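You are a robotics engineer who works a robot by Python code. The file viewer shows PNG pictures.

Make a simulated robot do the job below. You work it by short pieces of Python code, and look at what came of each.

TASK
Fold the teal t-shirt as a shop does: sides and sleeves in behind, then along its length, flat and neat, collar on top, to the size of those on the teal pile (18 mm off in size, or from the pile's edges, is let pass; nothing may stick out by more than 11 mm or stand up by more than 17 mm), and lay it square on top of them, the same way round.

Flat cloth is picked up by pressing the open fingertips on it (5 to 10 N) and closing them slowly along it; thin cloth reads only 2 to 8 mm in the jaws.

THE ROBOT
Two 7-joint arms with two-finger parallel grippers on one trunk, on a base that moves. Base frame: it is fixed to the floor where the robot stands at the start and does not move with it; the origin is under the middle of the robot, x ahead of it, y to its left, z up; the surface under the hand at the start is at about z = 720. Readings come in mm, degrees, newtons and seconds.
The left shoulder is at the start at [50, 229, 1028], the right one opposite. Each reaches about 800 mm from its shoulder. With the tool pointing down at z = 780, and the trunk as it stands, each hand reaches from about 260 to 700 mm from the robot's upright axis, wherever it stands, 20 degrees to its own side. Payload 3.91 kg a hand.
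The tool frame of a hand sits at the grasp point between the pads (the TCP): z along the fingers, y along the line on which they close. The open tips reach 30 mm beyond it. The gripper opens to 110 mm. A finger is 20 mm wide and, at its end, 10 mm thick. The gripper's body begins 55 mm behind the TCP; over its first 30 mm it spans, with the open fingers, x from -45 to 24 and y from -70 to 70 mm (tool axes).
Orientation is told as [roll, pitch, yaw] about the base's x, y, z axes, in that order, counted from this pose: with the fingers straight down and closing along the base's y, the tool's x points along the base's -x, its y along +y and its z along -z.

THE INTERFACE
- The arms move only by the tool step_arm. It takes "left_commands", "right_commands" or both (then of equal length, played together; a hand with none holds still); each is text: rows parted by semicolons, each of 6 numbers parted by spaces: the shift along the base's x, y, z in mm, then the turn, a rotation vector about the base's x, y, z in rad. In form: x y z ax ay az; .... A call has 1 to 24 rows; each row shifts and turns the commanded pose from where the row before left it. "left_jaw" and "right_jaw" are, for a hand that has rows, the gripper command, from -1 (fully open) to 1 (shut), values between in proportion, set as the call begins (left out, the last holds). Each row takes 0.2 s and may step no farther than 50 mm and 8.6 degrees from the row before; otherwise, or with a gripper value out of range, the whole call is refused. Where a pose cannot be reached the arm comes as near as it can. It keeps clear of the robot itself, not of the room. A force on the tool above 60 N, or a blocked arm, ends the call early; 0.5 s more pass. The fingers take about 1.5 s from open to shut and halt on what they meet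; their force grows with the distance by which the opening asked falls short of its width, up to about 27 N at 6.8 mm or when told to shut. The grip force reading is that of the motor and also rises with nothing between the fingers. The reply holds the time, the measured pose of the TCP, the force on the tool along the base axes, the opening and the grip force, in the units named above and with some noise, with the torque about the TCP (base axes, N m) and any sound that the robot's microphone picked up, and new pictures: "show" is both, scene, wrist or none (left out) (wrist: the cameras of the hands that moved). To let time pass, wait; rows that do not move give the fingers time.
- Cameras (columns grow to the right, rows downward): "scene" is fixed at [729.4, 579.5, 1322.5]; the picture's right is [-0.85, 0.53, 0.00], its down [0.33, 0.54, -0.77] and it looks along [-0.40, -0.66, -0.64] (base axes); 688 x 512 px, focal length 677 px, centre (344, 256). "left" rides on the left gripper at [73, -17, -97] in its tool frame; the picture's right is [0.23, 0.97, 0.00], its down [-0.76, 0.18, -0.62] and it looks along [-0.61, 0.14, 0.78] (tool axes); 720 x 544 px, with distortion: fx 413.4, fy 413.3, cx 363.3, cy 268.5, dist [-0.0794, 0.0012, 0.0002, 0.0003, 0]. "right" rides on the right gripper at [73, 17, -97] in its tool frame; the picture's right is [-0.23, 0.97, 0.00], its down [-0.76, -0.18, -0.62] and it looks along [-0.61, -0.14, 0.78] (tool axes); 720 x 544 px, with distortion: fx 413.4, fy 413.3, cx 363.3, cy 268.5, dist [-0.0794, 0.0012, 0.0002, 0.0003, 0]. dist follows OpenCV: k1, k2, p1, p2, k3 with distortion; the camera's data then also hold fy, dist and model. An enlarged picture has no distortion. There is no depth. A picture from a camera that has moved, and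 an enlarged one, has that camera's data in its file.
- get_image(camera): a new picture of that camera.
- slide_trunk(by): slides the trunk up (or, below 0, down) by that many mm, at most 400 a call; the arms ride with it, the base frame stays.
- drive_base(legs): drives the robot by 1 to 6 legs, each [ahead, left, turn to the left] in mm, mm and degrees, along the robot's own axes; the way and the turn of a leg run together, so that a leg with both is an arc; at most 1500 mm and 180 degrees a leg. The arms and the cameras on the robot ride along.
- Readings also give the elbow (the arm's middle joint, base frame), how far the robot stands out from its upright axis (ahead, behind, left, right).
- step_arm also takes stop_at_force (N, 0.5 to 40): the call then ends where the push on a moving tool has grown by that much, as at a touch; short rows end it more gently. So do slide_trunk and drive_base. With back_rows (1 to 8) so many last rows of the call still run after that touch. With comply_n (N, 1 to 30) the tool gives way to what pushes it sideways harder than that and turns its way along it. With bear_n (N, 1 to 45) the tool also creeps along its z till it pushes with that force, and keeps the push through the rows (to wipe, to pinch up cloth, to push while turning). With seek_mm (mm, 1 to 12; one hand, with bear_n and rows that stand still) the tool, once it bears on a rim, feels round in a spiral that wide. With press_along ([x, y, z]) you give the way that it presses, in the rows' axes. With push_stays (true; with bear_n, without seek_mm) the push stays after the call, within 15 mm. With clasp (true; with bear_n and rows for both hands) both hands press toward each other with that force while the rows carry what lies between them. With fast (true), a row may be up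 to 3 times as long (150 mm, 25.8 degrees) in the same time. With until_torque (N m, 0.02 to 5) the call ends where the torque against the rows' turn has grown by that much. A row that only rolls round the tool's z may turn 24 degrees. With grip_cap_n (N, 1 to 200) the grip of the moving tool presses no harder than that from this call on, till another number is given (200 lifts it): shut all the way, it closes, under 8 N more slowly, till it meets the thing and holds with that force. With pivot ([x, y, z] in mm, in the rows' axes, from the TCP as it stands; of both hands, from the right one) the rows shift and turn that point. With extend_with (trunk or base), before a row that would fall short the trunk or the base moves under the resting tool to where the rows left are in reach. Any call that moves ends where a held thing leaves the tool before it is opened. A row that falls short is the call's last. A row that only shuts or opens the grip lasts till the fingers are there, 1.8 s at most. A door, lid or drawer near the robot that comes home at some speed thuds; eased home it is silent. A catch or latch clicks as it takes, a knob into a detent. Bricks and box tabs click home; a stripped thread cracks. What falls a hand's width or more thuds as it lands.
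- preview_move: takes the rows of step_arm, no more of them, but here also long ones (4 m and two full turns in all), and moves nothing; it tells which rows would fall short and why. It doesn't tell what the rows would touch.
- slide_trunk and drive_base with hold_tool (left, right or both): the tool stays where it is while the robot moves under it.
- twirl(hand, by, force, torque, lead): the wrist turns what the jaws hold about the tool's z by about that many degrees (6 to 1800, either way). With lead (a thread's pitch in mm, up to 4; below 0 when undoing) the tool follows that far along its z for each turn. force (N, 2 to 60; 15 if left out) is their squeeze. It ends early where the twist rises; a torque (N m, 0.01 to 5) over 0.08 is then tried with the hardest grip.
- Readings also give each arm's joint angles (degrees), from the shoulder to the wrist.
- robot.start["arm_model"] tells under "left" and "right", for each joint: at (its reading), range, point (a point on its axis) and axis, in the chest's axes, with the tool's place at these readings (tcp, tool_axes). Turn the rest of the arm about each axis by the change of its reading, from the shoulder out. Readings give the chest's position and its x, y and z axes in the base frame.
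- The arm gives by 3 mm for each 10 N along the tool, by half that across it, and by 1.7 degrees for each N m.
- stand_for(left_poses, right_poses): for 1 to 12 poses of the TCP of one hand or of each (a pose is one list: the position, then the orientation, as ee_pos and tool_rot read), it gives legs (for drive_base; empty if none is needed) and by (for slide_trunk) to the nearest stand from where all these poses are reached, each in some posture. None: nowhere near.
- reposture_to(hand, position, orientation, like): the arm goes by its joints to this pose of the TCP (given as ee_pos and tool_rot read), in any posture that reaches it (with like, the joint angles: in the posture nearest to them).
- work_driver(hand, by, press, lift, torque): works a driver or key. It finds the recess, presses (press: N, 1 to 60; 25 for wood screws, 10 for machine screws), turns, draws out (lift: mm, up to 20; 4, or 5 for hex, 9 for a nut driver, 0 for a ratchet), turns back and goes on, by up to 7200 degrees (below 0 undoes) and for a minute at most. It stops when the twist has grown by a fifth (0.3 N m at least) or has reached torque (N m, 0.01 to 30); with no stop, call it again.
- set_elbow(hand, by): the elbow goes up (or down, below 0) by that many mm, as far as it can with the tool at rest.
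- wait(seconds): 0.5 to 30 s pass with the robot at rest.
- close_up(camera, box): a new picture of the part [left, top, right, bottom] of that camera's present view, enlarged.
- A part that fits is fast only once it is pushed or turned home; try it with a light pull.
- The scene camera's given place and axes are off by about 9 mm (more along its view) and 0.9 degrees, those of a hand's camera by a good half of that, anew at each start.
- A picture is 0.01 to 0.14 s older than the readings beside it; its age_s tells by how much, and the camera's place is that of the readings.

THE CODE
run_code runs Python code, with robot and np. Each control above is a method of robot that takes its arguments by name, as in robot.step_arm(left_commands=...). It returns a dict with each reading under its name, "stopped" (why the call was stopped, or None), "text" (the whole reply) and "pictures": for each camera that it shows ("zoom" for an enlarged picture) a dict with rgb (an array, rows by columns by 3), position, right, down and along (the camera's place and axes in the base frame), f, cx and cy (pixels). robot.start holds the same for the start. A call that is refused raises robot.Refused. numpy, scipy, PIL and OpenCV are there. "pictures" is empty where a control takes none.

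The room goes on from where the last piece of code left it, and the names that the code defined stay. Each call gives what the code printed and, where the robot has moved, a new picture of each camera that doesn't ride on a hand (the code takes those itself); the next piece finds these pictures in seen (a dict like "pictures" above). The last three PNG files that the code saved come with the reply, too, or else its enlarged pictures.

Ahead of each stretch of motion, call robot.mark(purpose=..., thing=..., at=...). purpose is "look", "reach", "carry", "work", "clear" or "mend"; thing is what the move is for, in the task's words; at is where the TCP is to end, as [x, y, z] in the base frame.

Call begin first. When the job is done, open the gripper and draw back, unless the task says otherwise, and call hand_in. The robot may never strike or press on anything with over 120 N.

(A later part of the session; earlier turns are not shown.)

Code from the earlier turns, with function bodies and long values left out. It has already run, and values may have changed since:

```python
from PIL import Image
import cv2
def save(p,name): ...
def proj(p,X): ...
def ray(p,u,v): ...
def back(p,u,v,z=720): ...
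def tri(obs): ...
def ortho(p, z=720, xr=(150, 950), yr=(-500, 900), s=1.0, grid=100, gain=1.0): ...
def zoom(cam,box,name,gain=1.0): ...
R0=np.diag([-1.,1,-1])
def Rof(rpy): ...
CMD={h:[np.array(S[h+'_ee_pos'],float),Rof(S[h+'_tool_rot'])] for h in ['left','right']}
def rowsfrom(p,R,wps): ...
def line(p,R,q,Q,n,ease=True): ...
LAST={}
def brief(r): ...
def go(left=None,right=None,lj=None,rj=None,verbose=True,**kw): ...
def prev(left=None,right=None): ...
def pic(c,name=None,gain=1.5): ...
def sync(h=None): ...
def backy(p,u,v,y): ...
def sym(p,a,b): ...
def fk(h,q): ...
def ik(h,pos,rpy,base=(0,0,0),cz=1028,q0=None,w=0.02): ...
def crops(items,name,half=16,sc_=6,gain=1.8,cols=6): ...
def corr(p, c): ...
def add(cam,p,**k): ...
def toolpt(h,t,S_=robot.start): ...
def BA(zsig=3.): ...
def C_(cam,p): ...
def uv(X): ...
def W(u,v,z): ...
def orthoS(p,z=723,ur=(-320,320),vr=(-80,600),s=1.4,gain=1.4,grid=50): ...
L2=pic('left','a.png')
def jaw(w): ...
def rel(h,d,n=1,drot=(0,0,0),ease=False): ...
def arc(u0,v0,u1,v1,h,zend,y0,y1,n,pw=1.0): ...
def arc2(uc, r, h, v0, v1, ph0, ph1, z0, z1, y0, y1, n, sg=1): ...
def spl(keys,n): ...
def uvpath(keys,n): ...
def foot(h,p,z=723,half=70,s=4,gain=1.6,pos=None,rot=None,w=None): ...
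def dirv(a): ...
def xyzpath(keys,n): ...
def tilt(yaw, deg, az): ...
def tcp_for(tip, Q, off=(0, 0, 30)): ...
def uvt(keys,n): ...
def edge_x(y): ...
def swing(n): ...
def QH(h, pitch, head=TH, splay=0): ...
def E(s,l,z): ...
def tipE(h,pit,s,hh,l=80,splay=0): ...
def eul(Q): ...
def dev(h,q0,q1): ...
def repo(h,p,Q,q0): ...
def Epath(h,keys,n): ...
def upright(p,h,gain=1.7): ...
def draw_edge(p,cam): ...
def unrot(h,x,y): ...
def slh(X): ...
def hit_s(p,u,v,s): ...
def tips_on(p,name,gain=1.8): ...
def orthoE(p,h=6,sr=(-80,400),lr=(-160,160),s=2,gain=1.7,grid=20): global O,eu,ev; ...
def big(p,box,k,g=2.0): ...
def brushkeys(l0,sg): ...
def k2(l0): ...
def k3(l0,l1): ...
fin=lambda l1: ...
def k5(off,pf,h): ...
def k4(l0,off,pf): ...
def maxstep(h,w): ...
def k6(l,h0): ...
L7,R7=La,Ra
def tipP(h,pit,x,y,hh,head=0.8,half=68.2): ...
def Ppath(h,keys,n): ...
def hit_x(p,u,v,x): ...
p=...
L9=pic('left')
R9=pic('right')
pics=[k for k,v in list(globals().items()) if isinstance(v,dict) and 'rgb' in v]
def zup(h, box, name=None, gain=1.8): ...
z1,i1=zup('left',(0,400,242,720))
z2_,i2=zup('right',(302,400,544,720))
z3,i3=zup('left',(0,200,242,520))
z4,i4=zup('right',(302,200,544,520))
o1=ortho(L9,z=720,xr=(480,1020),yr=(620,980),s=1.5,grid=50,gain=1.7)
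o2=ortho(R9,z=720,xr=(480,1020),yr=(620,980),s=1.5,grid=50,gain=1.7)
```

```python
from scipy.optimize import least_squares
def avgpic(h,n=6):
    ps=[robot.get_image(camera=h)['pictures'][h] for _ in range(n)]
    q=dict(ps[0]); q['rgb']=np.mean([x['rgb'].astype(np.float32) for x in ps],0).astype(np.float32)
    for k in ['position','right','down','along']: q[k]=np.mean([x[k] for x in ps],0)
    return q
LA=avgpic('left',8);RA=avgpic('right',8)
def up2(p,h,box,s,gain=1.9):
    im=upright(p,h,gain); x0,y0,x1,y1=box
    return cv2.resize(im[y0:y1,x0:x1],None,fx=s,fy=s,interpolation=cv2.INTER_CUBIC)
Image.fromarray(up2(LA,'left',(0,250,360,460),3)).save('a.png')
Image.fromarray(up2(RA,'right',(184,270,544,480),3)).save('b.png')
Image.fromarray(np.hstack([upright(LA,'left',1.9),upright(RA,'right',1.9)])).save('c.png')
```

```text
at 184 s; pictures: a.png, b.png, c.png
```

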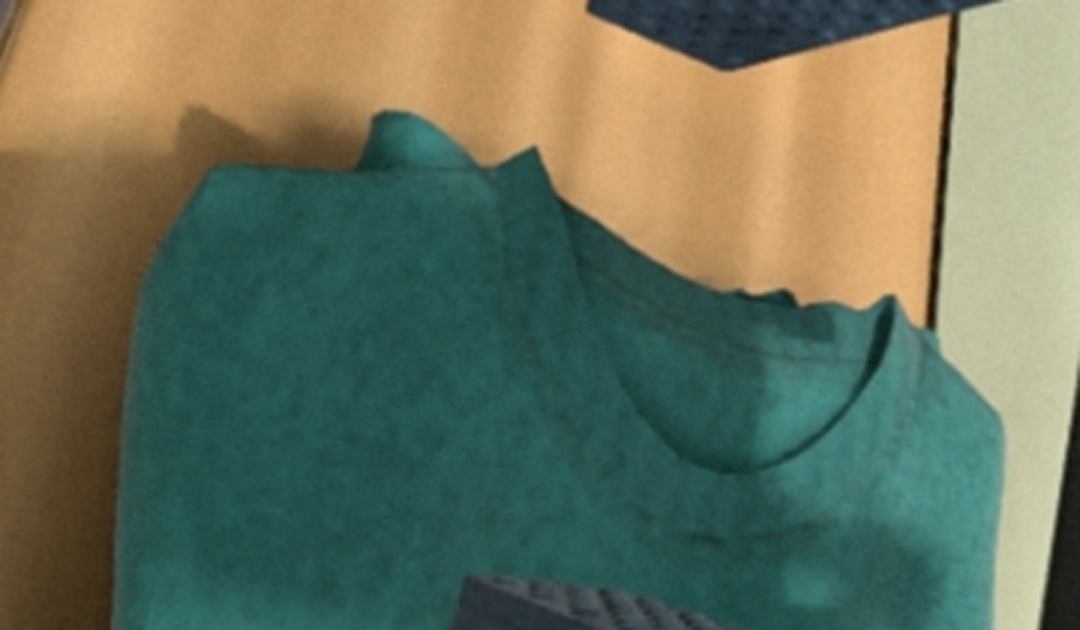

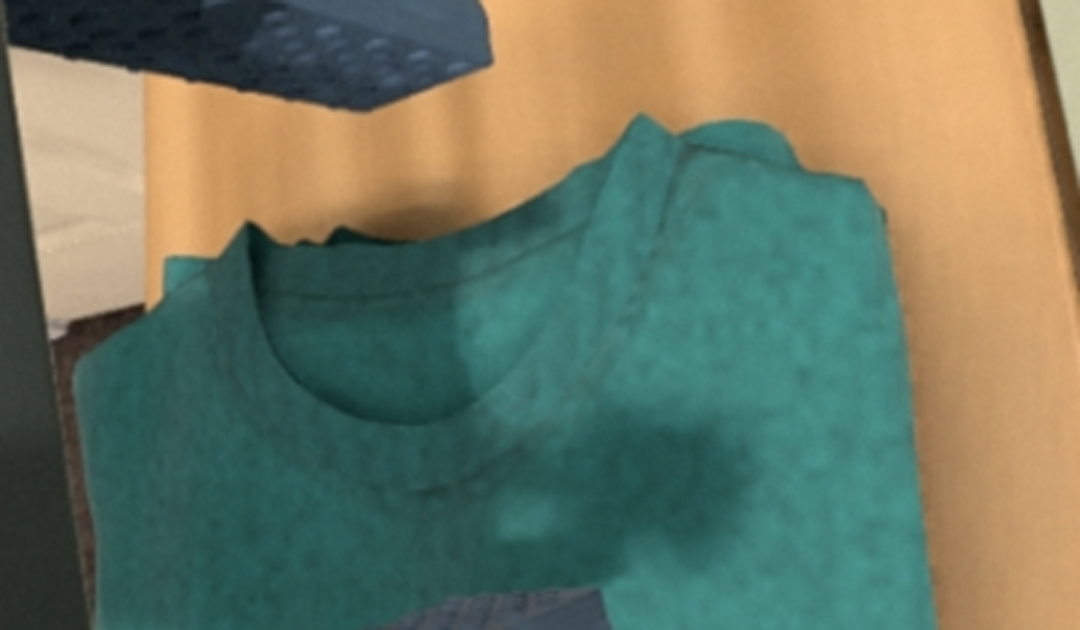

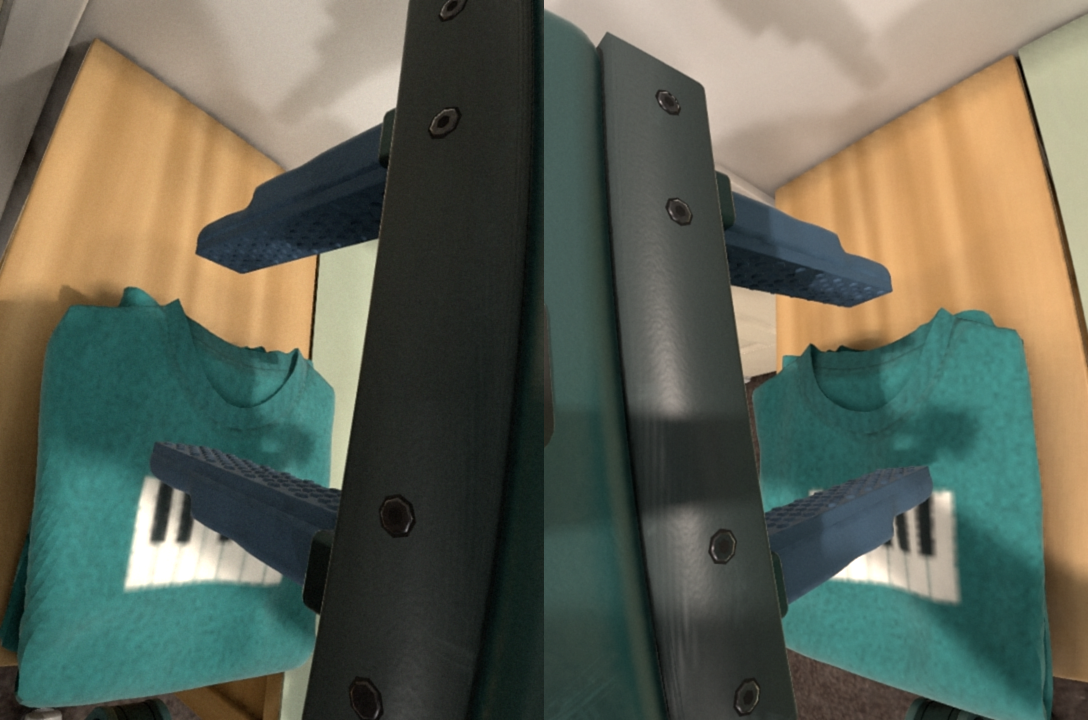

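```python
def UL(x,y): return (719-y,x)
def UR(x,y): return (y,543-(x-544))
def zl_(x,y): return UL((x+.5)/3-.5,(y+.5)/3-.5+250)
def zr_(x,y): return UR((x+.5)/3-.5+184+544,(y+.5)/3-.5+270)
feat={'neckL':(zl_(535,147),zr_(248,220)),'neckR':(zl_(891,295),zr_(641,113)),'hemL':(zl_(375,115),zr_(167,258)),
'shR':(zl_(1000,415),zr_(862,180)),'shL':(zl_(213,167),zr_(77,365)),'front':(zl_(735,470),zr_(410,425)),'prTL':(UL(146,478),UR(809,490))}
wts={'neckL':1,'neckR':1,'hemL':.5,'shR':.3,'shL':.2,'front':.15,'prTL':.5}
def edgefind(p,h,x,y,axis,rng=7):
    im=upright(p,h,1).astype(float); x0=x-(544 if h=='right' else 0)
    g=im[...,0]-im[...,2]
    if axis=='x': prof=g[y-1:y+2,max(x0-rng,0):x0+rng+1].mean(0); base=max(x0-rng,0)
    else: prof=g[y-rng:y+rng+1,x0-1:x0+2].mean(1); base=y-rng
    d=np.abs(np.diff(prof)); i=d.argmax(); lo=max(i-1,0); w=d[lo:i+2]; c=base+(np.arange(lo,lo+len(w))*w).sum()/w.sum()+.5
    return (c+(544 if h=='right' else 0),y) if axis=='x' else (x,c)
lines={'left':[('left',80,70,'x'),('left',55,130,'x'),('left',25,205,'x'),('right',776,200,'x'),('right',776,310,'x'),('right',776,345,'x')],
'right':[('left',316,265,'x'),('left',314,300,'x'),('left',311,340,'x'),('right',1018,80,'x'),('right',1047,240,'x'),('right',1076,400,'x')],
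'far':[('left',110,50,'y'),('left',200,113,'y'),('left',270,161,'y'),('right',790,181,'y'),('right',900,119,'y'),('right',1005,59,'y')],
'near':[('left',6,666,'y'),('right',1062,666,'y'),('right',1082,671,'y')]}
LP={}
for k,v in lines.items():
    LP[k]=[]
    for h,x,y,a in v:
        q=edgefind(LA if h=='left' else RA,h,x,y,a); LP[k].append((h,(UL if h=='left' else UR)(*q)))
def res(c,show=False):
    P={'left':corr(LA,c[:6]),'right':corr(RA,c[6:12])}; th=np.radians(c[12]); u=np.array([np.cos(th),np.sin(th)]); v=np.array([-u[1],u[0]])
    r=list(c[:3]/4)+list(c[3:6]/.5)+list(c[6:9]/4)+list(c[9:12]/.5)
    for i,k in enumerate(['left','right','far','near']):
        for h,q in LP[k]:
            X=back(P[h],*q,720)[:2]-[760,800]; e=(X@(v if i<2 else u))-c[13+i]; r.append(e/1.0)
            if show: print(k,h,round(e,1),end='; ')
    for k,(a,b) in feat.items():
        X,e=tri([(P['left'],*a),(P['right'],*b)])
        r+=list((proj(P['left'],X)-a)*wts[k])+list((proj(P['right'],X)-b)*wts[k])
        if show: print('\n',k,np.round(X),e,end='')
    return np.array(r)
s=least_squares(res,np.r_[np.zeros(12),-3,145,-145,235,-240]); print(np.round(s.x,1)); _=res(s.x,True)
BA9=s.x.copy(); LB=corr(LA,s.x[:6]);RB=corr(RA,s.x[6:12]); print('\n',LB['position'],RB['position'])
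o1=ortho(LB,z=775,xr=(490,810),yr=(650,930),s=2.0,grid=50,gain=1.9);o2=ortho(RB,z=775,xr=(490,810),yr=(650,930),s=2.0,grid=50,gain=1.9)
Image.fromarray(np.hstack([o1,o2])).save('a.png')
```

```text
[-1.200e+00 -1.090e+01  7.500e+00 -2.000e-01  0.000e+00  1.000e-01
 -1.500e+00  1.000e+00 -6.400e+00  2.000e-01  1.100e+00  7.000e-01
 -3.800e+00  1.460e+02 -1.397e+02  2.293e+02 -2.385e+02]
left left 0.3; left left -0.3; left left -1.0; left right 1.4; left right 0.3; left right -0.7; right left 0.2; right left 0.4; right left 0.1; right right -5.1; right right 3.8; right right 0.7; far left 0.5; far left -0.1; far left 0.3; far right -1.2; far right -0.0; far right 0.6; near left -1.8; near right 1.3; near right 0.5; 
 neckL [759. 844. 779.] [array([-0.3, -0.1]), array([-0.2,  0.1])]
 neckR [755. 727. 774.] [array([0.3, 0.1]), array([ 0.4, -0.1])]
 hemL [757. 879. 776.] [array([0.8, 0.2]), array([ 0.5, -0.2])]
 shR [726. 682. 776.] [array([-1.2, -0.2]), array([-1.6,  0.5])]
 shL [730. 911. 786.] [array([-2.2, -0.5]), array([-1.3,  0.4])]
 front [693. 789. 790.] [array([-1.9, -0.3]), array([-1.8,  0.4])]
 prTL [641. 852. 785.] [array([-3.5, -0.3]), array([-2.6,  0.2])]
 [ 649.83633997  957.7975082  1017.62701755] [ 651.26330512  627.40208041 1036.61143226]
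at 184 s; pictures: a.png
```

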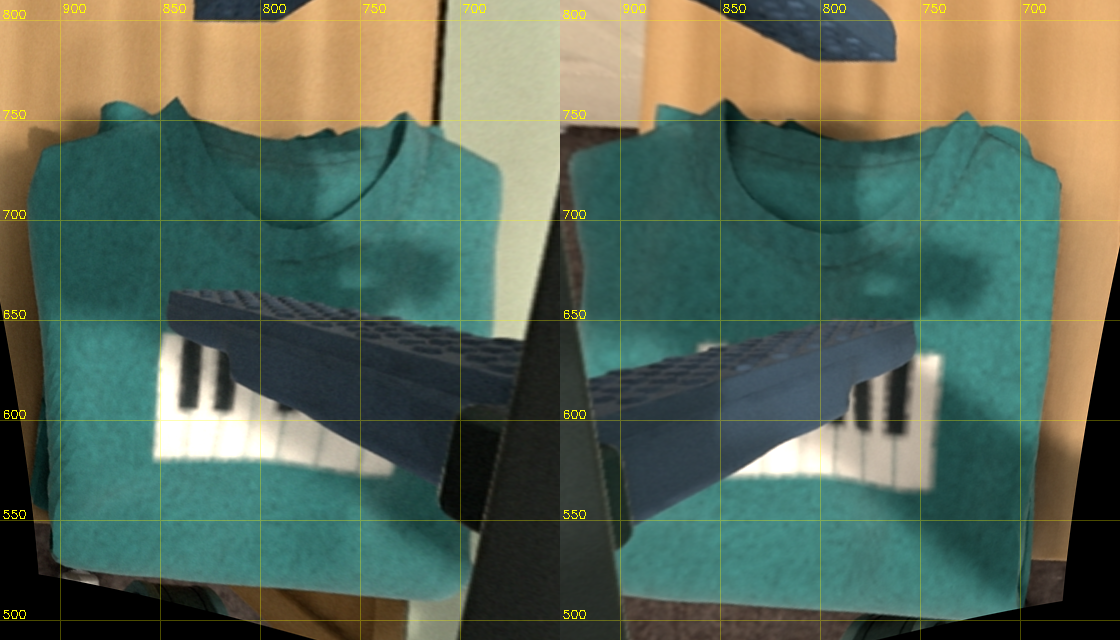

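```python
o=ortho(C_('left',L2),z=759,xr=(490,850),yr=(630,960),s=2.0,grid=50,gain=1.7)
Image.fromarray(o).save('a.png')
o1=ortho(L7,z=759,xr=(490,850),yr=(650,930),s=2.0,grid=50,gain=1.9);o2=ortho(R7,z=759,xr=(490,850),yr=(650,930),s=2.0,grid=50,gain=1.9)
Image.fromarray(np.hstack([o1,o2])).save('b.png')
print([ (k,np.round(globals()[k]['position'])) for k in pics])
```

```text
Traceback (most recent call last):
  File "code100", line 5, in <module>
    print([ (k,np.round(globals()[k]['position'])) for k in pics])
                        ~~~~~~~~~~~~^^^^^^^^^^^^
TypeError: 'function' object is not subscriptable
at 184 s; pictures: a.png, b.png
```

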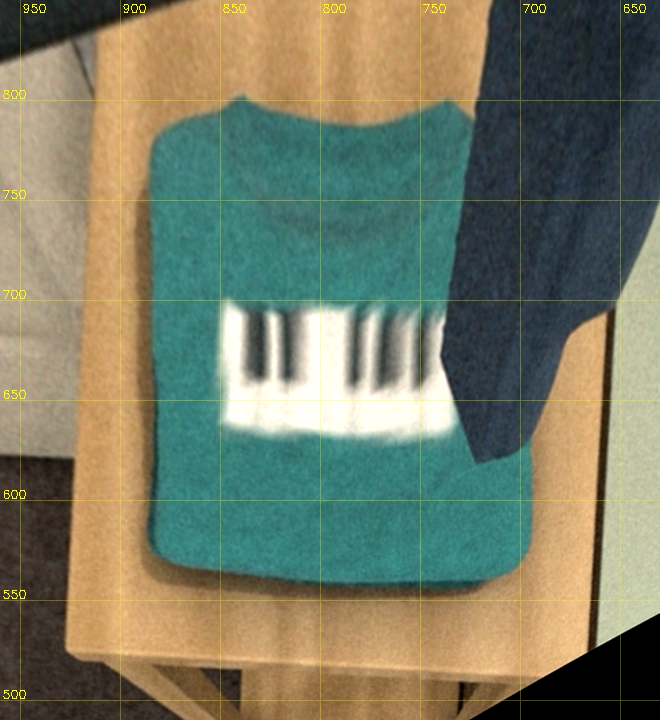

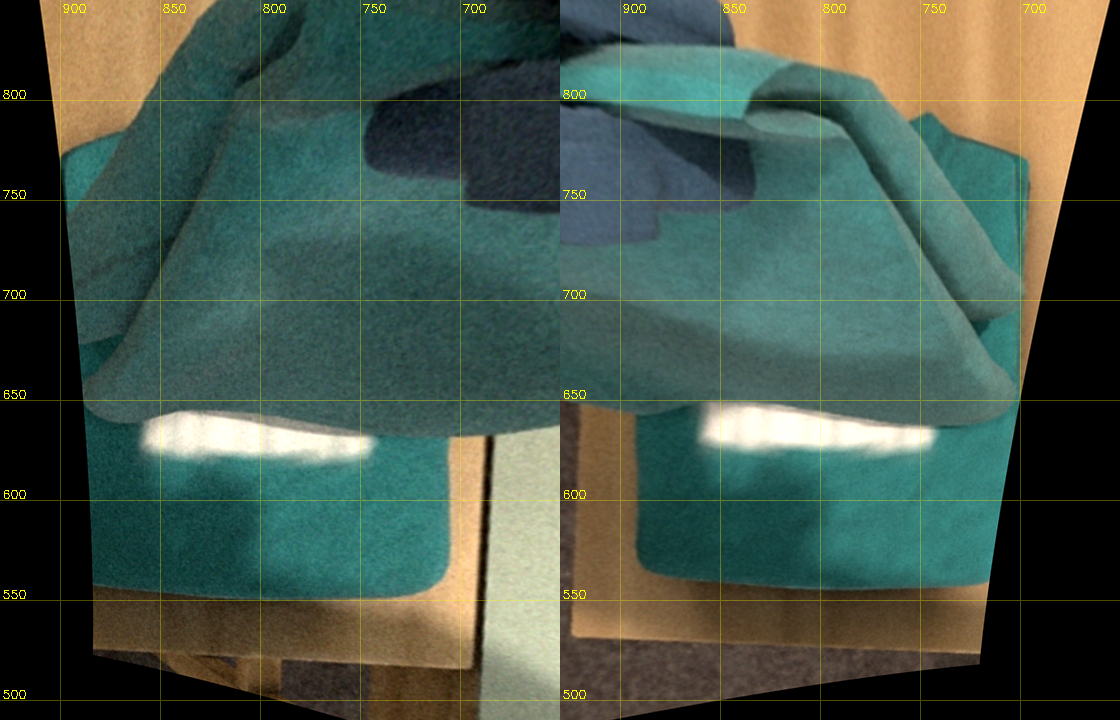

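```python
def QS(h,lean,azo=0,far=True):
    # fingers lean inward; azo>0 turns them toward +x ; jaws close in the upright plane; camera on far side if far
    s=1 if h=='left' else -1
    az=-s*90+s*azo
    yaw=(-s*180 if far else 0)+s*azo
    return tilt(yaw,lean,az)
def lowtip(tip,Q,w):
    M=Q.as_matrix()@R0; sg=-np.sign(M[2,1])
    return np.array(tip,float)-M@np.array([0,sg*(w/2+5),30])
for far in [True,False]:
  for azo in [0,20]:
    P={}
    for h,y in [('left',960),('right',640)]:
        Q=QS(h,62,azo,far); t=lowtip([715,y,785],Q,60); P[h]=line(*CMD[h],t,Q,16)
        M=Q.as_matrix()@R0
        print(h,far,azo,np.round(t),'cam',np.round(t+M@[73,-17 if h=='left' else 17,-97]),np.round(M[:,2],2))
    print(prev(P['left'],P['right']))
print(robot.start['arm_model']['left'])
print(edge_x(600),edge_x(400))
```

```text
left True 0 [715. 970. 830.] cam [ 788. 1064.  861.] [ 0.   -0.88 -0.47]
right True 0 [715. 630. 830.] cam [788. 536. 861.] [ 0.    0.88 -0.47]
every row is in reach
left True 20 [712. 969. 830.] cam [ 748. 1082.  861.] [ 0.3  -0.83 -0.47]
right True 20 [712. 631. 830.] cam [748. 518. 861.] [ 0.3   0.83 -0.47]
every row is in reach
left False 0 [715. 970. 830.] cam [ 642. 1048.  891.] [ 0.   -0.88 -0.47]
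right False 0 [715. 630. 830.] cam [642. 552. 891.] [ 0.    0.88 -0.47]
every row is in reach
left False 20 [712. 969. 830.] cam [ 616. 1017.  891.] [ 0.3  -0.83 -0.47]
right False 20 [712. 631. 830.] cam [616. 583. 891.] [ 0.3   0.83 -0.47]
every row is in reach
{'at': [141.45, 54.05, -122.4, 100.1, -60.53, 96.71, -140.95], 'range': [[-66.0, 170.0], [-23.0, 147.0], [-147.0, 147.0], [2.0, 144.0], [-164.0, 164.0], [-115.0, 115.0], [-172.0, 172.0]], 'point': [[50.0, 164.6, 0.0], [50.0, 229.0, 0.0], [84.0, 304.3, 42.7], [180.3, 470.0, 146.3], [264.2, 423.8, 167.3], [420.8, 295.3, 191.2], [420.8, 295.2, 136.2]], 'axis': [[0.0, -1.0, 0.0], [-0.7821, 0.0, 0.6232], [-0.3658, -0.8096, -0.4591], [0.39, 0.3146, -0.8654], [-0.7678, 0.6299, -0.117], [0.6344, 0.773, -0.0017], [0.001, 0.0014, 1.0]], 'slides': [False, False, False, False, False, False, False], 'tcp': [420.6, 295.0, 1.2], 'tool_axes': [[-1.0, 0.0057, 0.001], [0.0057, 1.0, -0.0014], [-0.001, -0.0014, -1.0]]}
369.374 359.274
at 184 s; pictures: scene
```

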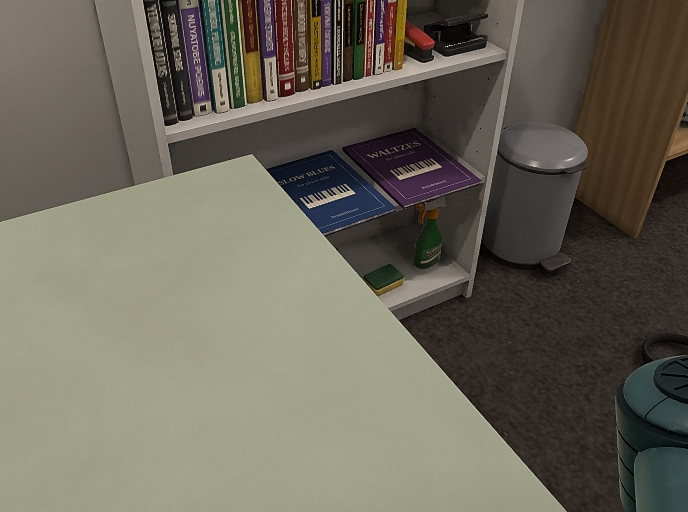

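```python
P={}
for h,y in [('left',955),('right',640)]:
    Q=QS(h,62,0,True); t=lowtip([700,y,782],Q,60)
    w=line(*CMD[h],t,Q,16)
    # bow the path outward so the fingers stay clear of the shirt
    s=1 if h=='left' else -1
    P[h]=[(p_+np.array([0,s*15,12])*np.sin(np.pi*(i+1)/16),q_) for i,(p_,q_) in enumerate(w)]
    print(h,ik(h,t,Q,base=(98.9,794.3,0.2),cz=1031,q0=LAST[h+'_joint angles']))
    for p_,q_ in P[h][3::3]:
        M=q_.as_matrix()@R0; print(np.round(p_+M@[0,35,30]),np.round(p_+M@[0,-35,30]))
t=prev(P['left'],P['right']); print(t)
if 'every row' in t:
    robot.mark(purpose='mend',thing="loose side folds of the teal t-shirt",at=[float(v) for v in P['left'][-1][0]])
    r=go(P['left'],P['right'])
    LS=avgpic('left',4);RS=avgpic('right',4)
    Image.fromarray(np.clip(LS['rgb']*1.8,0,255).astype(np.uint8)).save('a.png');Image.fromarray(np.clip(RS['rgb']*1.8,0,255).astype(np.uint8)).save('b.png')
```

```text
left (array([  57.,   23.,  -28.,   48.,   98.,  -91., -171.]), 0.0, array([ 401., 1137.,  890.]))
[728. 894. 908.] [664. 911. 885.]
[726. 902. 896.] [675. 933. 860.]
[719. 911. 880.] [686. 949. 831.]
[708. 918. 861.] [695. 956. 804.]
[700. 922. 844.] [700. 955. 782.]
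right (array([  57.,   23.,  -28.,   49.,   98.,  -90., -170.]), 0.0, array([401., 452., 887.]))
[664. 677. 885.] [728. 694. 908.]
[675. 656. 860.] [726. 687. 896.]
[686. 643. 831.] [719. 681. 880.]
[695. 638. 804.] [708. 675. 861.]
[700. 640. 782.] [700. 673. 844.]
every row is in reach
t=187.9 stopped=None
 left pos [699.2 964.7 826.7] rot [ 6.2e+01 -1.0e-01  1.8e+02] F [ 0.   4.5 -0.6] w 60.1 gf 0.0
 right pos [699.5 630.6 826.6] rot [-6.210e+01 -1.000e-01 -1.797e+02] F [-1.2 -1.5  0. ] w 59.8 gf 0.1
at 188 s; pictures: scene, a.png, b.png
```

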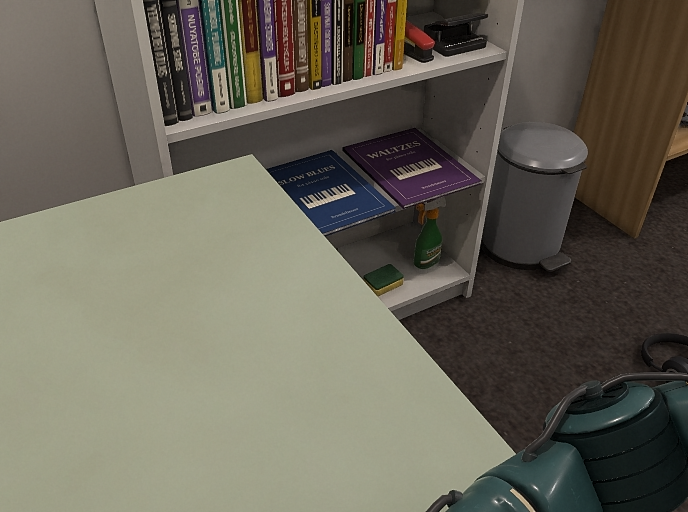

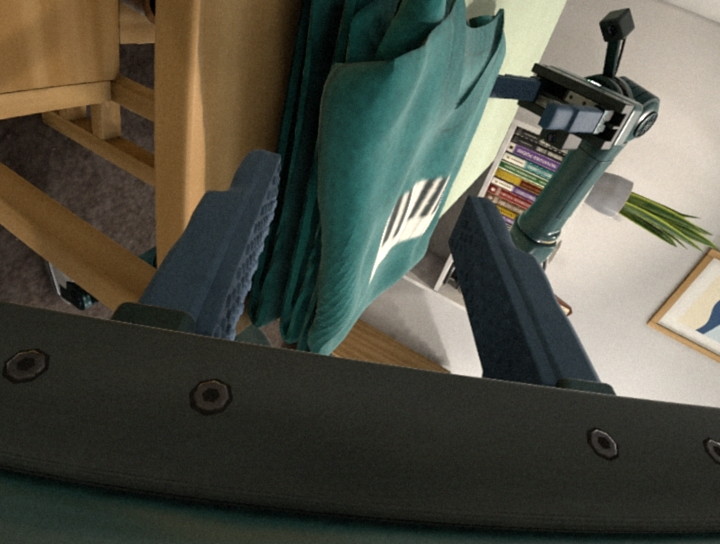

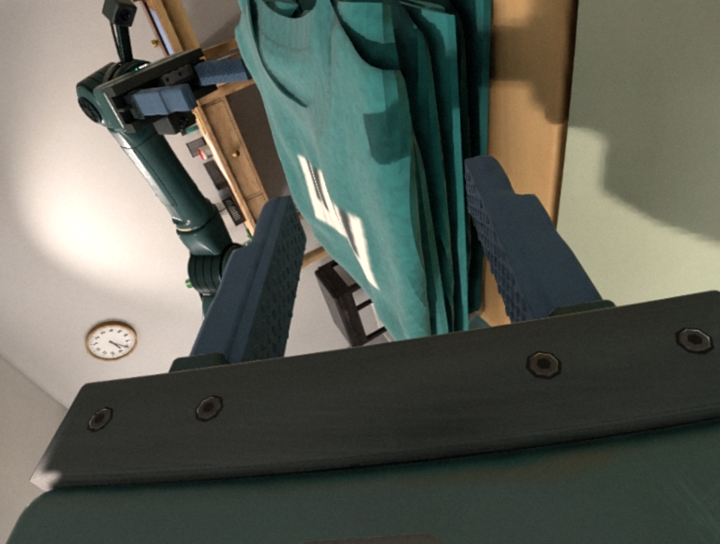

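```python
def level(p,target,fov=50,size=(1100,640),gain=2.0):
    # virtual upright pinhole camera at p's place, looking at target
    a=np.array(target,float)-p['position'];a/=np.linalg.norm(a); r=np.cross(a,[0,0,1]);r/=np.linalg.norm(r); d=np.cross(a,r)
    W,H=size; f=W/2/np.tan(np.radians(fov/2)); u,v=np.meshgrid(np.arange(W)-W/2,np.arange(H)-H/2)
    X=p['position']+300*(a+u[...,None]/f*r+v[...,None]/f*d)
    uv=np.nan_to_num(proj(p,X),nan=-99).astype(np.float32)
    im=cv2.remap(np.asarray(p['rgb'],np.float32),uv[...,0],uv[...,1],cv2.INTER_CUBIC)
    im=np.clip(255*(np.clip(im,0,None)*gain/255)**0.8,0,255).astype(np.uint8)
    return dict(rgb=im,position=p['position'],right=r,down=d,along=a,f=f,cx=W/2,cy=H/2)
def avgzoom(h,box,n=4):
    ps=[robot.close_up(camera=h,box=box)['pictures']['zoom'] for _ in range(n)]
    q=dict(ps[0]); q['rgb']=np.mean([x['rgb'].astype(np.float32) for x in ps],0).astype(np.float32); return q
ZL=avgzoom('left',[120,0,600,362]);ZR=avgzoom('right',[130,0,610,362])
VL=level(ZL,[690,890,780],62,(1200,620),2.4);VR=level(ZR,[690,700,780],62,(1200,620),2.2)
Image.fromarray(VL['rgb']).save('a.png');Image.fromarray(VR['rgb']).save('b.png')
```

```text
at 188 s; pictures: a.png, b.png
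```

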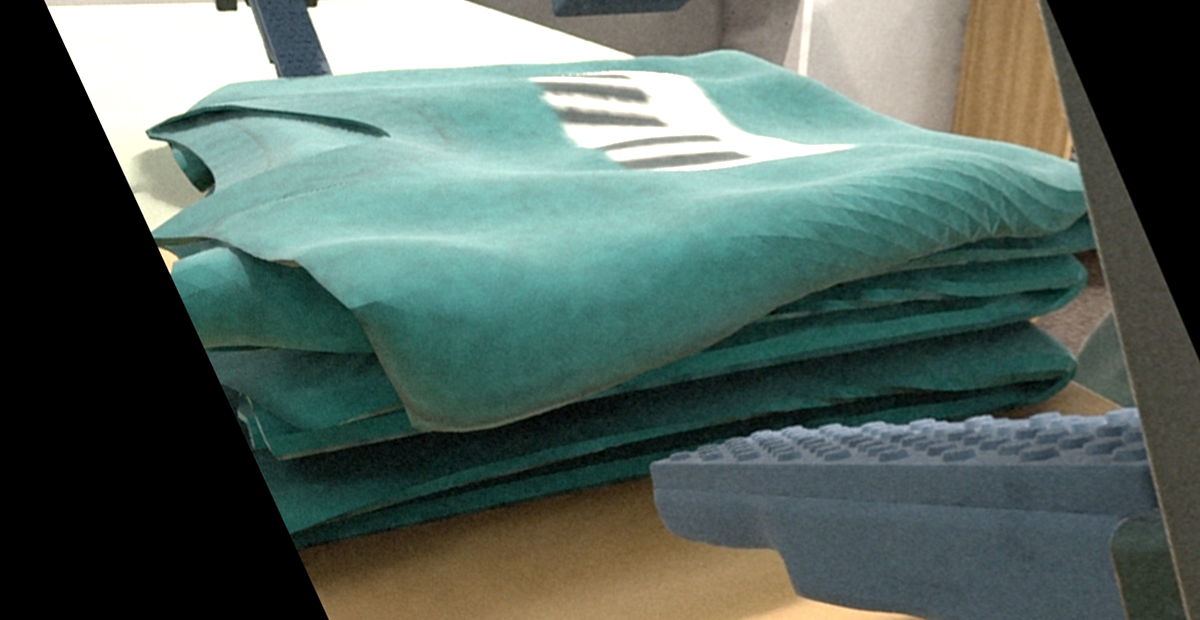

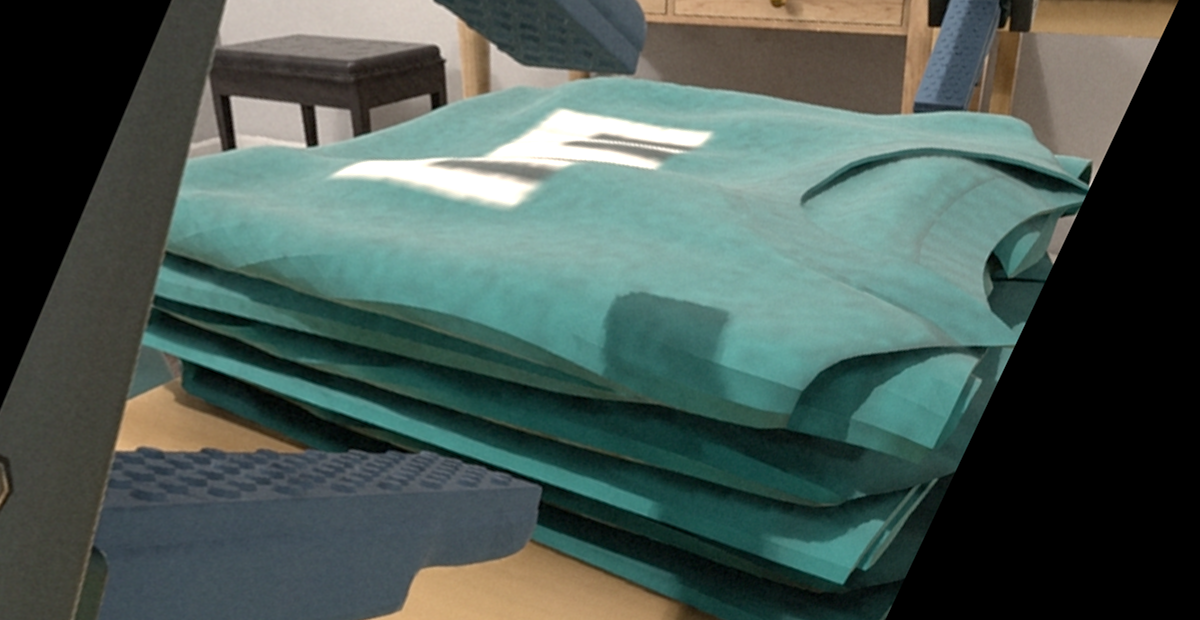

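```python
def hit_y(p,u,v,y):
    d=ray(p,u,v); return p['position']+d*(y-p['position'][1])/d[1]
print(VL['position'],VR['position'])
obs={'neckL':[(LA,*zl_(535,147)),(RA,*zr_(248,220)),(VR,1088,192)],
'neckR':[(LA,*zl_(891,295)),(RA,*zr_(641,113)),(VL,147,133)],
'shL':[(LA,*zl_(213,167)),(VL,355,308)],
'shR':[(RA,*zr_(862,180)),(VR,808,385)],
'prTL':[(LA,*UL(146,478)),(RA,*UR(809,490)),(VL,640,170),(VR,712,132)],
'prBL':[(LA,*UL(125,590)),(VL,855,147),(VR,560,109)],
'prTR':[(RA,*UR(952,491)),(VR,520,207),(VL,530,78)],
'prBR':[(RA,*UR(960,604)),(VR,332,177),(LA,*UL(283,583))],
'hemL':[(LA,*zl_(375,115)),(RA,*zr_(167,258)),(VR,1090,161)]}
for k,o in obs.items():
    X,e=tri(o); print(k,np.round(X),e)
print('left profile')
for nm,(u,v) in dict(tubeEndLow=(415,428),low1=(500,424),low2=(650,372),low3=(780,312),low4=(900,262),low5=(1050,232),pileTopFar=(275,457),pileTopMid=(700,385),pileTopNear=(1060,305),pileBotFar=(300,530),pileBotMid=(700,440),pileBotNear=(1050,395)).items():
    print(nm,[np.round(hit_y(VL,u,v,y)[[0,2]]).tolist() for y in (885,895,905,915)])
print('right profile')
for nm,(u,v) in dict(tubeEndLow=(790,428),m1=(610,388),m2=(450,310),m3=(300,290),hemcorner=(935,448),pileTopFarUp=(845,503),pileTopFarLow=(845,585),pileTopMid=(500,450),pileTopNear=(160,335)).items():
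    print(nm,[np.round(hit_y(VR,u,v,y)[[0,2]]).tolist() for y in (680,690,700,710)])
```

```text
[ 772.3 1059.3  856.1] [774.1 535.6 856.5]
neckL [766. 839. 781.] [array([ 4.5, -2.7]), array([-4.6, -2.7]), array([-23. ,  -5.2])]
neckR [758. 724. 788.] [array([4.2, 2.6]), array([-5. ,  1.4]), array([25.1,  9.5])]
shL [738. 905. 793.] [array([6.7, 4.9]), array([27.4,  8.6])]
shR [733. 686. 778.] [array([-5. ,  4.2]), array([-22. ,   6.5])]
prTL [650. 844. 789.] [array([13.2,  4.2]), array([-6. , -1.2]), array([23.2, 19.5]), array([-22.1, -16.7])]
prBL [589. 851. 791.] [array([17.2,  2.7]), array([13.7, 16.5]), array([-17.7, -17.3])]
prTR [644. 733. 794.] [array([-6.2,  3.7]), array([-27.3, -29.3]), array([-7.1, 22.2])]
prBR [579. 738. 789.] [array([-2.3,  1.4]), array([-29.8, -16.5]), array([ 8.5, -7.5])]
hemL [764. 875. 779.] [array([ 6.9, -0.4]), array([-3.5, -0.4]), array([-25.6,   2.8])]
left profile
tubeEndLow [[729.0, 760.0], [731.0, 765.0], [734.0, 771.0], [736.0, 776.0]]
low1 [[711.0, 756.0], [714.0, 762.0], [718.0, 768.0], [721.0, 773.0]]
low2 [[675.0, 761.0], [681.0, 766.0], [686.0, 772.0], [692.0, 777.0]]
low3 [[641.0, 769.0], [649.0, 774.0], [656.0, 779.0], [664.0, 784.0]]
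low4 [[607.0, 776.0], [616.0, 781.0], [626.0, 785.0], [635.0, 790.0]]
low5 [[556.0, 777.0], [568.0, 781.0], [581.0, 786.0], [593.0, 790.0]]
pileTopFar [[756.0, 760.0], [757.0, 765.0], [758.0, 771.0], [759.0, 776.0]]
pileTopMid [[662.0, 755.0], [669.0, 761.0], [675.0, 766.0], [681.0, 772.0]]
pileTopNear [[547.0, 754.0], [560.0, 760.0], [573.0, 766.0], [586.0, 772.0]]
pileBotFar [[753.0, 743.0], [754.0, 749.0], [755.0, 756.0], [756.0, 762.0]]
pileBotMid [[662.0, 740.0], [668.0, 747.0], [674.0, 754.0], [681.0, 760.0]]
pileBotNear [[544.0, 726.0], [557.0, 734.0], [570.0, 741.0], [583.0, 748.0]]
right profile
tubeEndLow [[736.0, 775.0], [733.0, 769.0], [730.0, 763.0], [728.0, 758.0]]
m1 [[702.0, 774.0], [697.0, 769.0], [692.0, 763.0], [687.0, 757.0]]
m2 [[668.0, 783.0], [661.0, 778.0], [653.0, 773.0], [646.0, 768.0]]
m3 [[630.0, 781.0], [620.0, 775.0], [610.0, 770.0], [600.0, 765.0]]
hemcorner [[759.0, 777.0], [758.0, 772.0], [757.0, 766.0], [756.0, 761.0]]
pileTopFarUp [[746.0, 763.0], [744.0, 757.0], [742.0, 750.0], [740.0, 744.0]]
pileTopFarLow [[748.0, 747.0], [746.0, 739.0], [744.0, 732.0], [742.0, 724.0]]
pileTopMid [[678.0, 755.0], [671.0, 748.0], [665.0, 741.0], [658.0, 734.0]]
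pileTopNear [[584.0, 761.0], [571.0, 754.0], [557.0, 748.0], [544.0, 741.0]]
at 188 s; pictures: none, as the robot has not moved
```

```python
def recam(V,raw,c):
    # apply correction c (defined on raw camera) to virtual camera V sharing its centre
    B=np.array([raw['right'],raw['down'],raw['along']]).T;U,_,Vt=np.linalg.svd(B);B=U@Vt
    q=corr(raw,c);B2=np.array([q['right'],q['down'],q['along']]).T;Rr=B2@B.T
    o=dict(V);o['position']=V['position']+(q['position']-raw['position'])
    for k in ['right','down','along']:o[k]=Rr@V[k]
    return o
LP2={k:[(h+'A',q) for h,q in v] for k,v in LP.items()}
LP2['right']=[x for x in LP2['right'] if x[0]=='leftA']+[('rightA',UR(1016,56))]
LP2['far'].append(('rightA',UR(1016,55)))
# stand edges in the side views (raw pixels)
LP2['left']+=[('leftS',(181,20)),('leftS',(183,120)),('leftS',(185,200))]
LP2['right']+=[('rightS',(563,20)),('rightS',(557,120)),('rightS',(552,200))]
im=np.clip(LS['rgb']*2.2,0,255).astype(np.uint8).copy(); im2=np.clip(RS['rgb']*1.8,0,255).astype(np.uint8).copy()
for h,q in LP2['left'][-3:]: cv2.circle(im,q,2,(255,0,0),-1)
for h,q in LP2['right'][-3:]: cv2.circle(im2,q,2,(255,0,0),-1)
Image.fromarray(cv2.resize(im[0:360,100:620],None,fx=2.2,fy=2.2,interpolation=cv2.INTER_CUBIC)).save('a.png')
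Image.fromarray(cv2.resize(im2[0:360,100:620],None,fx=2.2,fy=2.2,interpolation=cv2.INTER_CUBIC)).save('b.png')
```

```text
at 188 s; pictures: a.png, b.png
```

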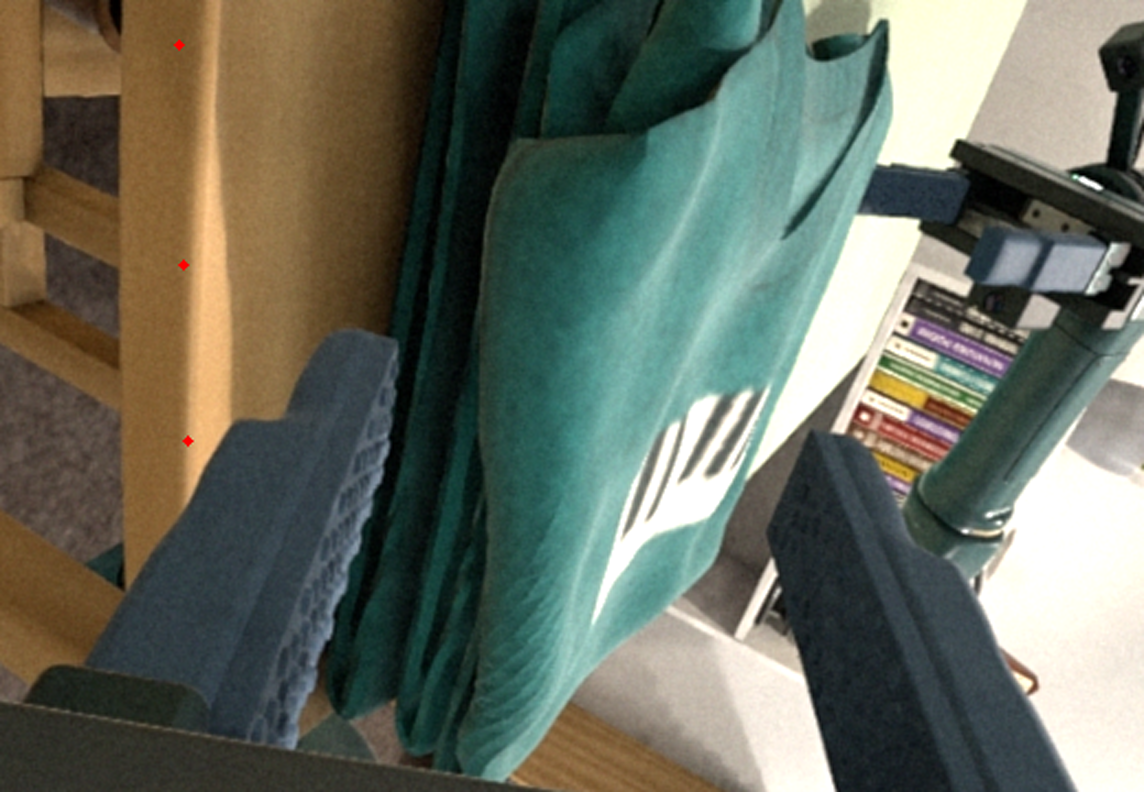

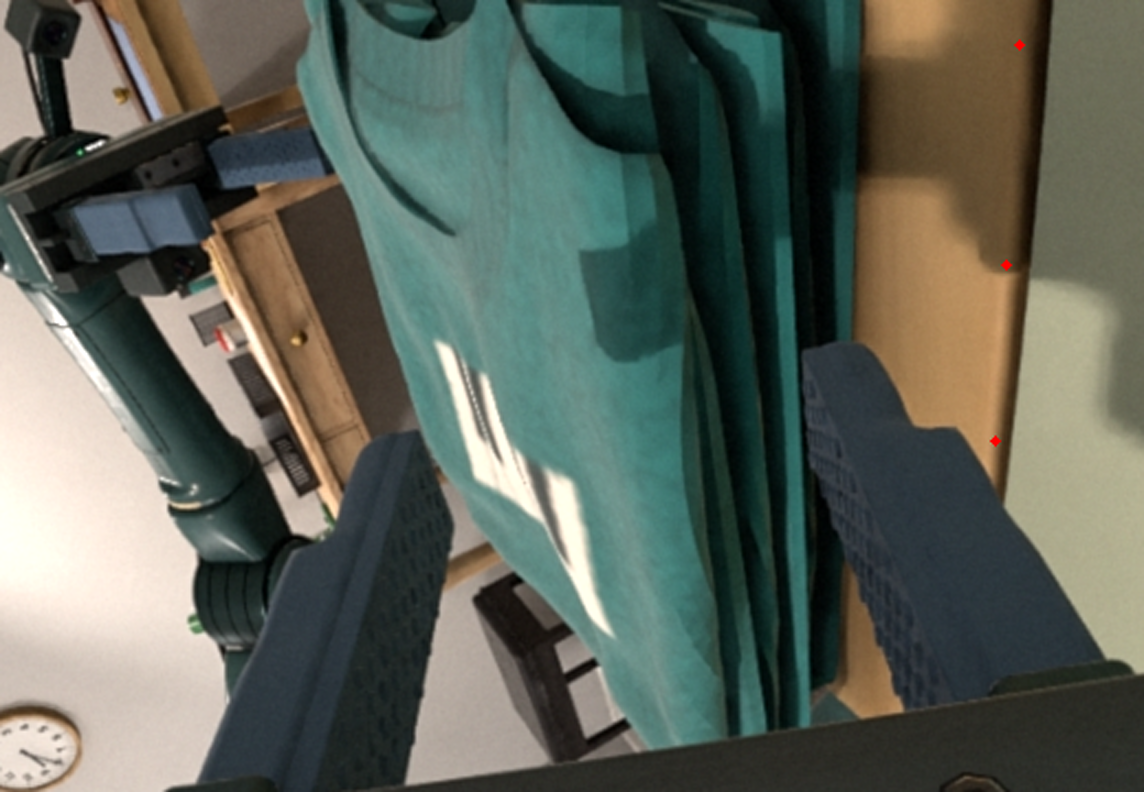

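```python
RAWS={'leftA':LA,'rightA':RA,'leftS':LS,'rightS':RS}
LP2['left'][-3:]=[('leftS',(188,20)),('leftS',(190,120)),('leftS',(192,190))]
ob={'neckL':[('leftA',zl_(535,147),1),('rightA',zr_(248,220),1),('VR',(1088,192),.3)],
'neckR':[('leftA',zl_(891,295),1),('rightA',zr_(641,113),1),('VL',(147,133),.4)],
'shL':[('leftA',zl_(213,167),.4),('VL',(355,308),.15)],
'shR':[('rightA',zr_(862,180),.3),('VR',(808,385),.1)],
'prTL':[('leftA',UL(146,478),.5),('rightA',UR(809,490),.5),('VL',(640,170),.1),('VR',(712,132),.25)],
'prBL':[('leftA',UL(125,590),.5),('VL',(855,147),.15),('VR',(560,109),.2)],
'prTR':[('rightA',UR(952,491),.5),('VR',(520,207),.2),('VL',(530,78),.2)],
'prBR':[('rightA',UR(960,604),.5),('VR',(332,177),.2)],
'hemL':[('leftA',zl_(375,115),.5),('rightA',zr_(167,258),.5),('VR',(1090,161),.2)]}
names=list(ob); X0=np.array([tri([({'VL':VL,'VR':VR,**RAWS}[c],*q) for c,q,w in ob[k]])[0] for k in names])
own={'left':[((280.5,155.5),(10,30,30)),((466.4,196.8),(10,30,30)),((449,241.4),(-10,30,30))],'right':[((465,159),(10,30,30)),((291,196.4),(10,30,30)),((306,238.6),(-10,30,30))]}
ownX={}
for h in own:
    ownX[h]=[]
    for q,t in own[h]:
        c=[toolpt(h,np.array(t)*[1,s,1],LAST) for s in (1,-1)]
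        X=min(c,key=lambda X:np.linalg.norm(proj(RAWS[h+'S'],X)-q)); ownX[h].append((q,X)); print(h,q,np.round(proj(RAWS[h+'S'],X)),np.round(proj(C_(h,RAWS[h+'S']),X)))
def cams(c):
    m={'left':c[0:6],'right':c[6:12]}; P={}
    for i,k in enumerate(RAWS):
        cc=m[k[:-1]]+c[12+6*i:18+6*i]; P[k]=corr(RAWS[k],cc)
        if k=='leftS': P['VL']=recam(VL,LS,cc)
        if k=='rightS': P['VR']=recam(VR,RS,cc)
    return P,m
def res2(c,show=False):
    P,m=cams(c); sg=np.array([3,3,4,.4,.4,.4]); r=list(c[:6]/sg)+list(c[6:12]/sg)+list(c[12:36]/np.tile([2.5,2.5,2.5,.3,.3,.3],4))
    th=np.radians(c[36]); u=np.array([np.cos(th),np.sin(th)]); v=np.array([-u[1],u[0]]); zs=c[41]; r.append((zs-720)/4)
    for i,k in enumerate(['left','right','far','near']):
        for h,q in LP2[k]:
            X=back(P[h],*q,zs)[:2]-[760,800]; e=(X@(v if i<2 else u))-c[37+i]; r.append(e/2.0)
            if show: print(k,h,round(e,1),end='; ')
    for h in own:
        for q,X in ownX[h]:
            e=proj(corr(RAWS[h+'S'],m[h]),X)-q; r+=list(e/3)
            if show: print('\nown',h,np.round(e,1),end='')
    for a,b,q in [('leftS','rightS',(609,33)),('rightS','leftS',(126,15))]:
        e=proj(P[a],P[b]['position'])-q; r+=list(e/4)
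        if show: print('\nlens',np.round(e,1),end='')
    for j,k in enumerate(names):
        X=c[42+3*j:45+3*j]; es=[(proj(P[cn],X)-q) for cn,q,w in ob[k]]
        for e,(cn,q,w) in zip(es,ob[k]): r+=list(e*w)
        if show: print('\n',k,np.round(X),np.round(es).tolist(),end='')
    return np.array(r)
s=least_squares(res2,np.r_[np.zeros(36),-3,145,-145,235,-240,720,X0.ravel()],loss='soft_l1'); np.set_printoptions(suppress=True); print(np.round(s.x[:42],1)); _=res2(s.x,True)
PB,MB=cams(s.x); BAx=s.x.copy()
```

```text
left (280.5, 155.5) [286. 167.] [287. 152.]
left (466.4, 196.8) [457. 203.] [470. 192.]
left (449, 241.4) [438. 248.] [449. 240.]
right (465, 159) [442. 170.] [459. 162.]
right (291, 196.4) [273. 205.] [289. 198.]
right (306, 238.6) [292. 250.] [306. 242.]
[  -0.4    0.2   11.    -0.2   -0.1   -0.3   -6.7    3.7    2.2    0.1
    0.2    0.     4.    -0.3    2.2   -0.1    0.2   -0.1    1.5    0.5
   -1.2    0.7    0.1   -0.    -0.7   -2.    -1.9    0.1   -0.2   -0.1
    1.3    4.6    2.    -0.3    0.2    0.1   -2.6  133.5 -149.1  231.5
 -225.   727.7]
left leftA -1.0; left leftA -0.6; left leftA -0.3; left rightA 0.9; left rightA 0.9; left rightA 0.2; left leftS 2.6; left leftS -0.2; left leftS -2.3; right leftA -0.2; right leftA 0.5; right leftA 0.7; right rightA -0.6; right rightS 0.5; right rightS 0.1; right rightS -1.1; far leftA 1.4; far leftA 0.1; far leftA -0.1; far rightA 0.4; far rightA 0.2; far rightA -0.1; far rightA -3.7; near leftA -5.4; near rightA 1.7; near rightA 0.6; 
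own left [ 1.5 -0.2]
own left [-0.  -0.9]
own left [-3.9  3.1]
own right [-2.9 -0.6]
own right [-1.2 -1.7]
own right [1.3 2. ]
lens [ 4.5 -0.1]
lens [10.5  4. ]
 neckL [764. 835. 788.] [[-1.0, -0.0], [-0.0, -0.0], [2.0, -1.0]]
 neckR [759. 724. 787.] [[0.0, 0.0], [-0.0, 0.0], [1.0, 0.0]]
 shL [737. 900. 791.] [[-0.0, -0.0], [-1.0, -0.0]]
 shR [730. 681. 790.] [[0.0, -0.0], [1.0, -0.0]]
 prTL [650. 842. 792.] [[0.0, -0.0], [-1.0, -1.0], [14.0, -3.0], [-0.0, -1.0]]
 prBL [590. 846. 792.] [[0.0, 0.0], [1.0, -1.0], [0.0, 1.0]]
 prTR [644. 732. 795.] [[1.0, 1.0], [-2.0, -2.0], [-17.0, 5.0]]
 prBR [582. 736. 793.] [[-0.0, 0.0], [-1.0, 0.0]]
 hemL [761. 870. 786.] [[2.0, 1.0], [1.0, 2.0], [-4.0, 6.0]]
at 188 s; pictures: none, as the robot has not moved
```

```python
print('pile far-right corner',tri([(PB['rightA'],*zr_(886,213)),(PB['VR'],847,580)]))
print('pile near-left corner bottom',tri([(PB['leftA'],*UL(2,645)),(PB['VL'],1060,385)]))
print('hem right',tri([(PB['rightA'],*zr_(775,127)),(PB['VR'],975,365)]))
for nm,(u,v) in dict(tubeEndLow=(415,428),low1=(500,424),low2=(650,372),low3=(780,312),low4=(900,262),low5=(1050,232),hemLow=(205,348),pileTopFar=(275,457),pileTopMid=(700,385),pileTopNear=(1060,305),pileBotFar=(302,545),pileBotMid=(620,478),pileBotNear=(1030,410)).items():
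    print(nm,[np.round(hit_y(PB['VL'],u,v,y)[[0,2]]).tolist() for y in (875,885,895,905)])
for nm,(u,v) in dict(tubeEndLow=(790,428),m1=(610,388),m2=(450,310),m3=(300,290),hemcorner=(935,448),pileTopFarUp=(845,503),pileTopFarLow=(845,585),pileTopMid=(500,450),pileTopNear=(160,335),pileBot=(690,612),pileBot2=(290,445)).items():
    print(nm,[np.round(hit_y(PB['VR'],u,v,y)[[0,2]]).tolist() for y in (670,680,690,700)])
o1=ortho(PB['leftA'],z=780,xr=(490,810),yr=(650,930),s=2.0,grid=50,gain=1.9);o2=ortho(PB['rightA'],z=780,xr=(490,810),yr=(650,930),s=2.0,grid=50,gain=1.9)
Image.fromarray(np.hstack([o1,o2])).save('a.png')
c7l=corr(L7,MB['left']);c7r=corr(R7,MB['right'])
o1=ortho(c7l,z=765,xr=(490,850),yr=(650,930),s=2.0,grid=50,gain=1.9);o2=ortho(c7r,z=765,xr=(490,850),yr=(650,930),s=2.0,grid=50,gain=1.9)
Image.fromarray(np.hstack([o1,o2])).save('b.png')
```

```text
pile far-right corner (array([735.99997433, 687.02793414, 748.92430682]), [array([-2.9,  2.4]), array([-13.5,   3. ])])
pile near-left corner bottom (array([548.04532036, 890.45335394, 732.05959285]), [array([1.8, 2.1]), array([5.6, 0.6])])
hem right (array([749.44117063, 696.71836901, 790.13201491]), [array([-5.5,  3.5]), array([-24.3,   6.3])])
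tubeEndLow [[722.0, 753.0], [725.0, 758.0], [728.0, 764.0], [730.0, 770.0]]
low1 [[704.0, 749.0], [708.0, 755.0], [711.0, 761.0], [715.0, 767.0]]
low2 [[668.0, 754.0], [674.0, 760.0], [679.0, 765.0], [685.0, 771.0]]
low3 [[633.0, 763.0], [641.0, 768.0], [648.0, 773.0], [656.0, 778.0]]
low4 [[598.0, 770.0], [607.0, 775.0], [617.0, 779.0], [627.0, 784.0]]
low5 [[546.0, 771.0], [558.0, 775.0], [571.0, 780.0], [583.0, 784.0]]
hemLow [[759.0, 778.0], [760.0, 782.0], [760.0, 786.0], [761.0, 790.0]]
pileTopFar [[750.0, 753.0], [751.0, 759.0], [752.0, 764.0], [753.0, 770.0]]
pileTopMid [[655.0, 748.0], [661.0, 754.0], [667.0, 760.0], [674.0, 766.0]]
pileTopNear [[536.0, 748.0], [549.0, 754.0], [562.0, 760.0], [576.0, 766.0]]
pileBotFar [[747.0, 732.0], [748.0, 739.0], [749.0, 746.0], [751.0, 752.0]]
pileBotMid [[675.0, 728.0], [680.0, 735.0], [686.0, 742.0], [691.0, 749.0]]
pileBotNear [[540.0, 715.0], [553.0, 723.0], [566.0, 731.0], [579.0, 739.0]]
tubeEndLow [[730.0, 788.0], [728.0, 782.0], [725.0, 776.0], [722.0, 771.0]]
m1 [[699.0, 788.0], [694.0, 782.0], [689.0, 776.0], [684.0, 770.0]]
m2 [[668.0, 796.0], [660.0, 790.0], [653.0, 785.0], [645.0, 780.0]]
m3 [[632.0, 793.0], [622.0, 788.0], [612.0, 782.0], [602.0, 777.0]]
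hemcorner [[752.0, 790.0], [751.0, 785.0], [749.0, 779.0], [748.0, 773.0]]
pileTopFarUp [[740.0, 777.0], [738.0, 771.0], [736.0, 764.0], [734.0, 758.0]]
pileTopFarLow [[741.0, 762.0], [739.0, 755.0], [737.0, 747.0], [736.0, 739.0]]
pileTopMid [[677.0, 769.0], [670.0, 762.0], [663.0, 755.0], [657.0, 748.0]]
pileTopNear [[589.0, 775.0], [576.0, 768.0], [562.0, 761.0], [549.0, 754.0]]
pileBot [[715.0, 747.0], [711.0, 738.0], [708.0, 729.0], [704.0, 721.0]]
pileBot2 [[624.0, 756.0], [613.0, 748.0], [602.0, 740.0], [591.0, 732.0]]
at 188 s; pictures: a.png, b.png
```

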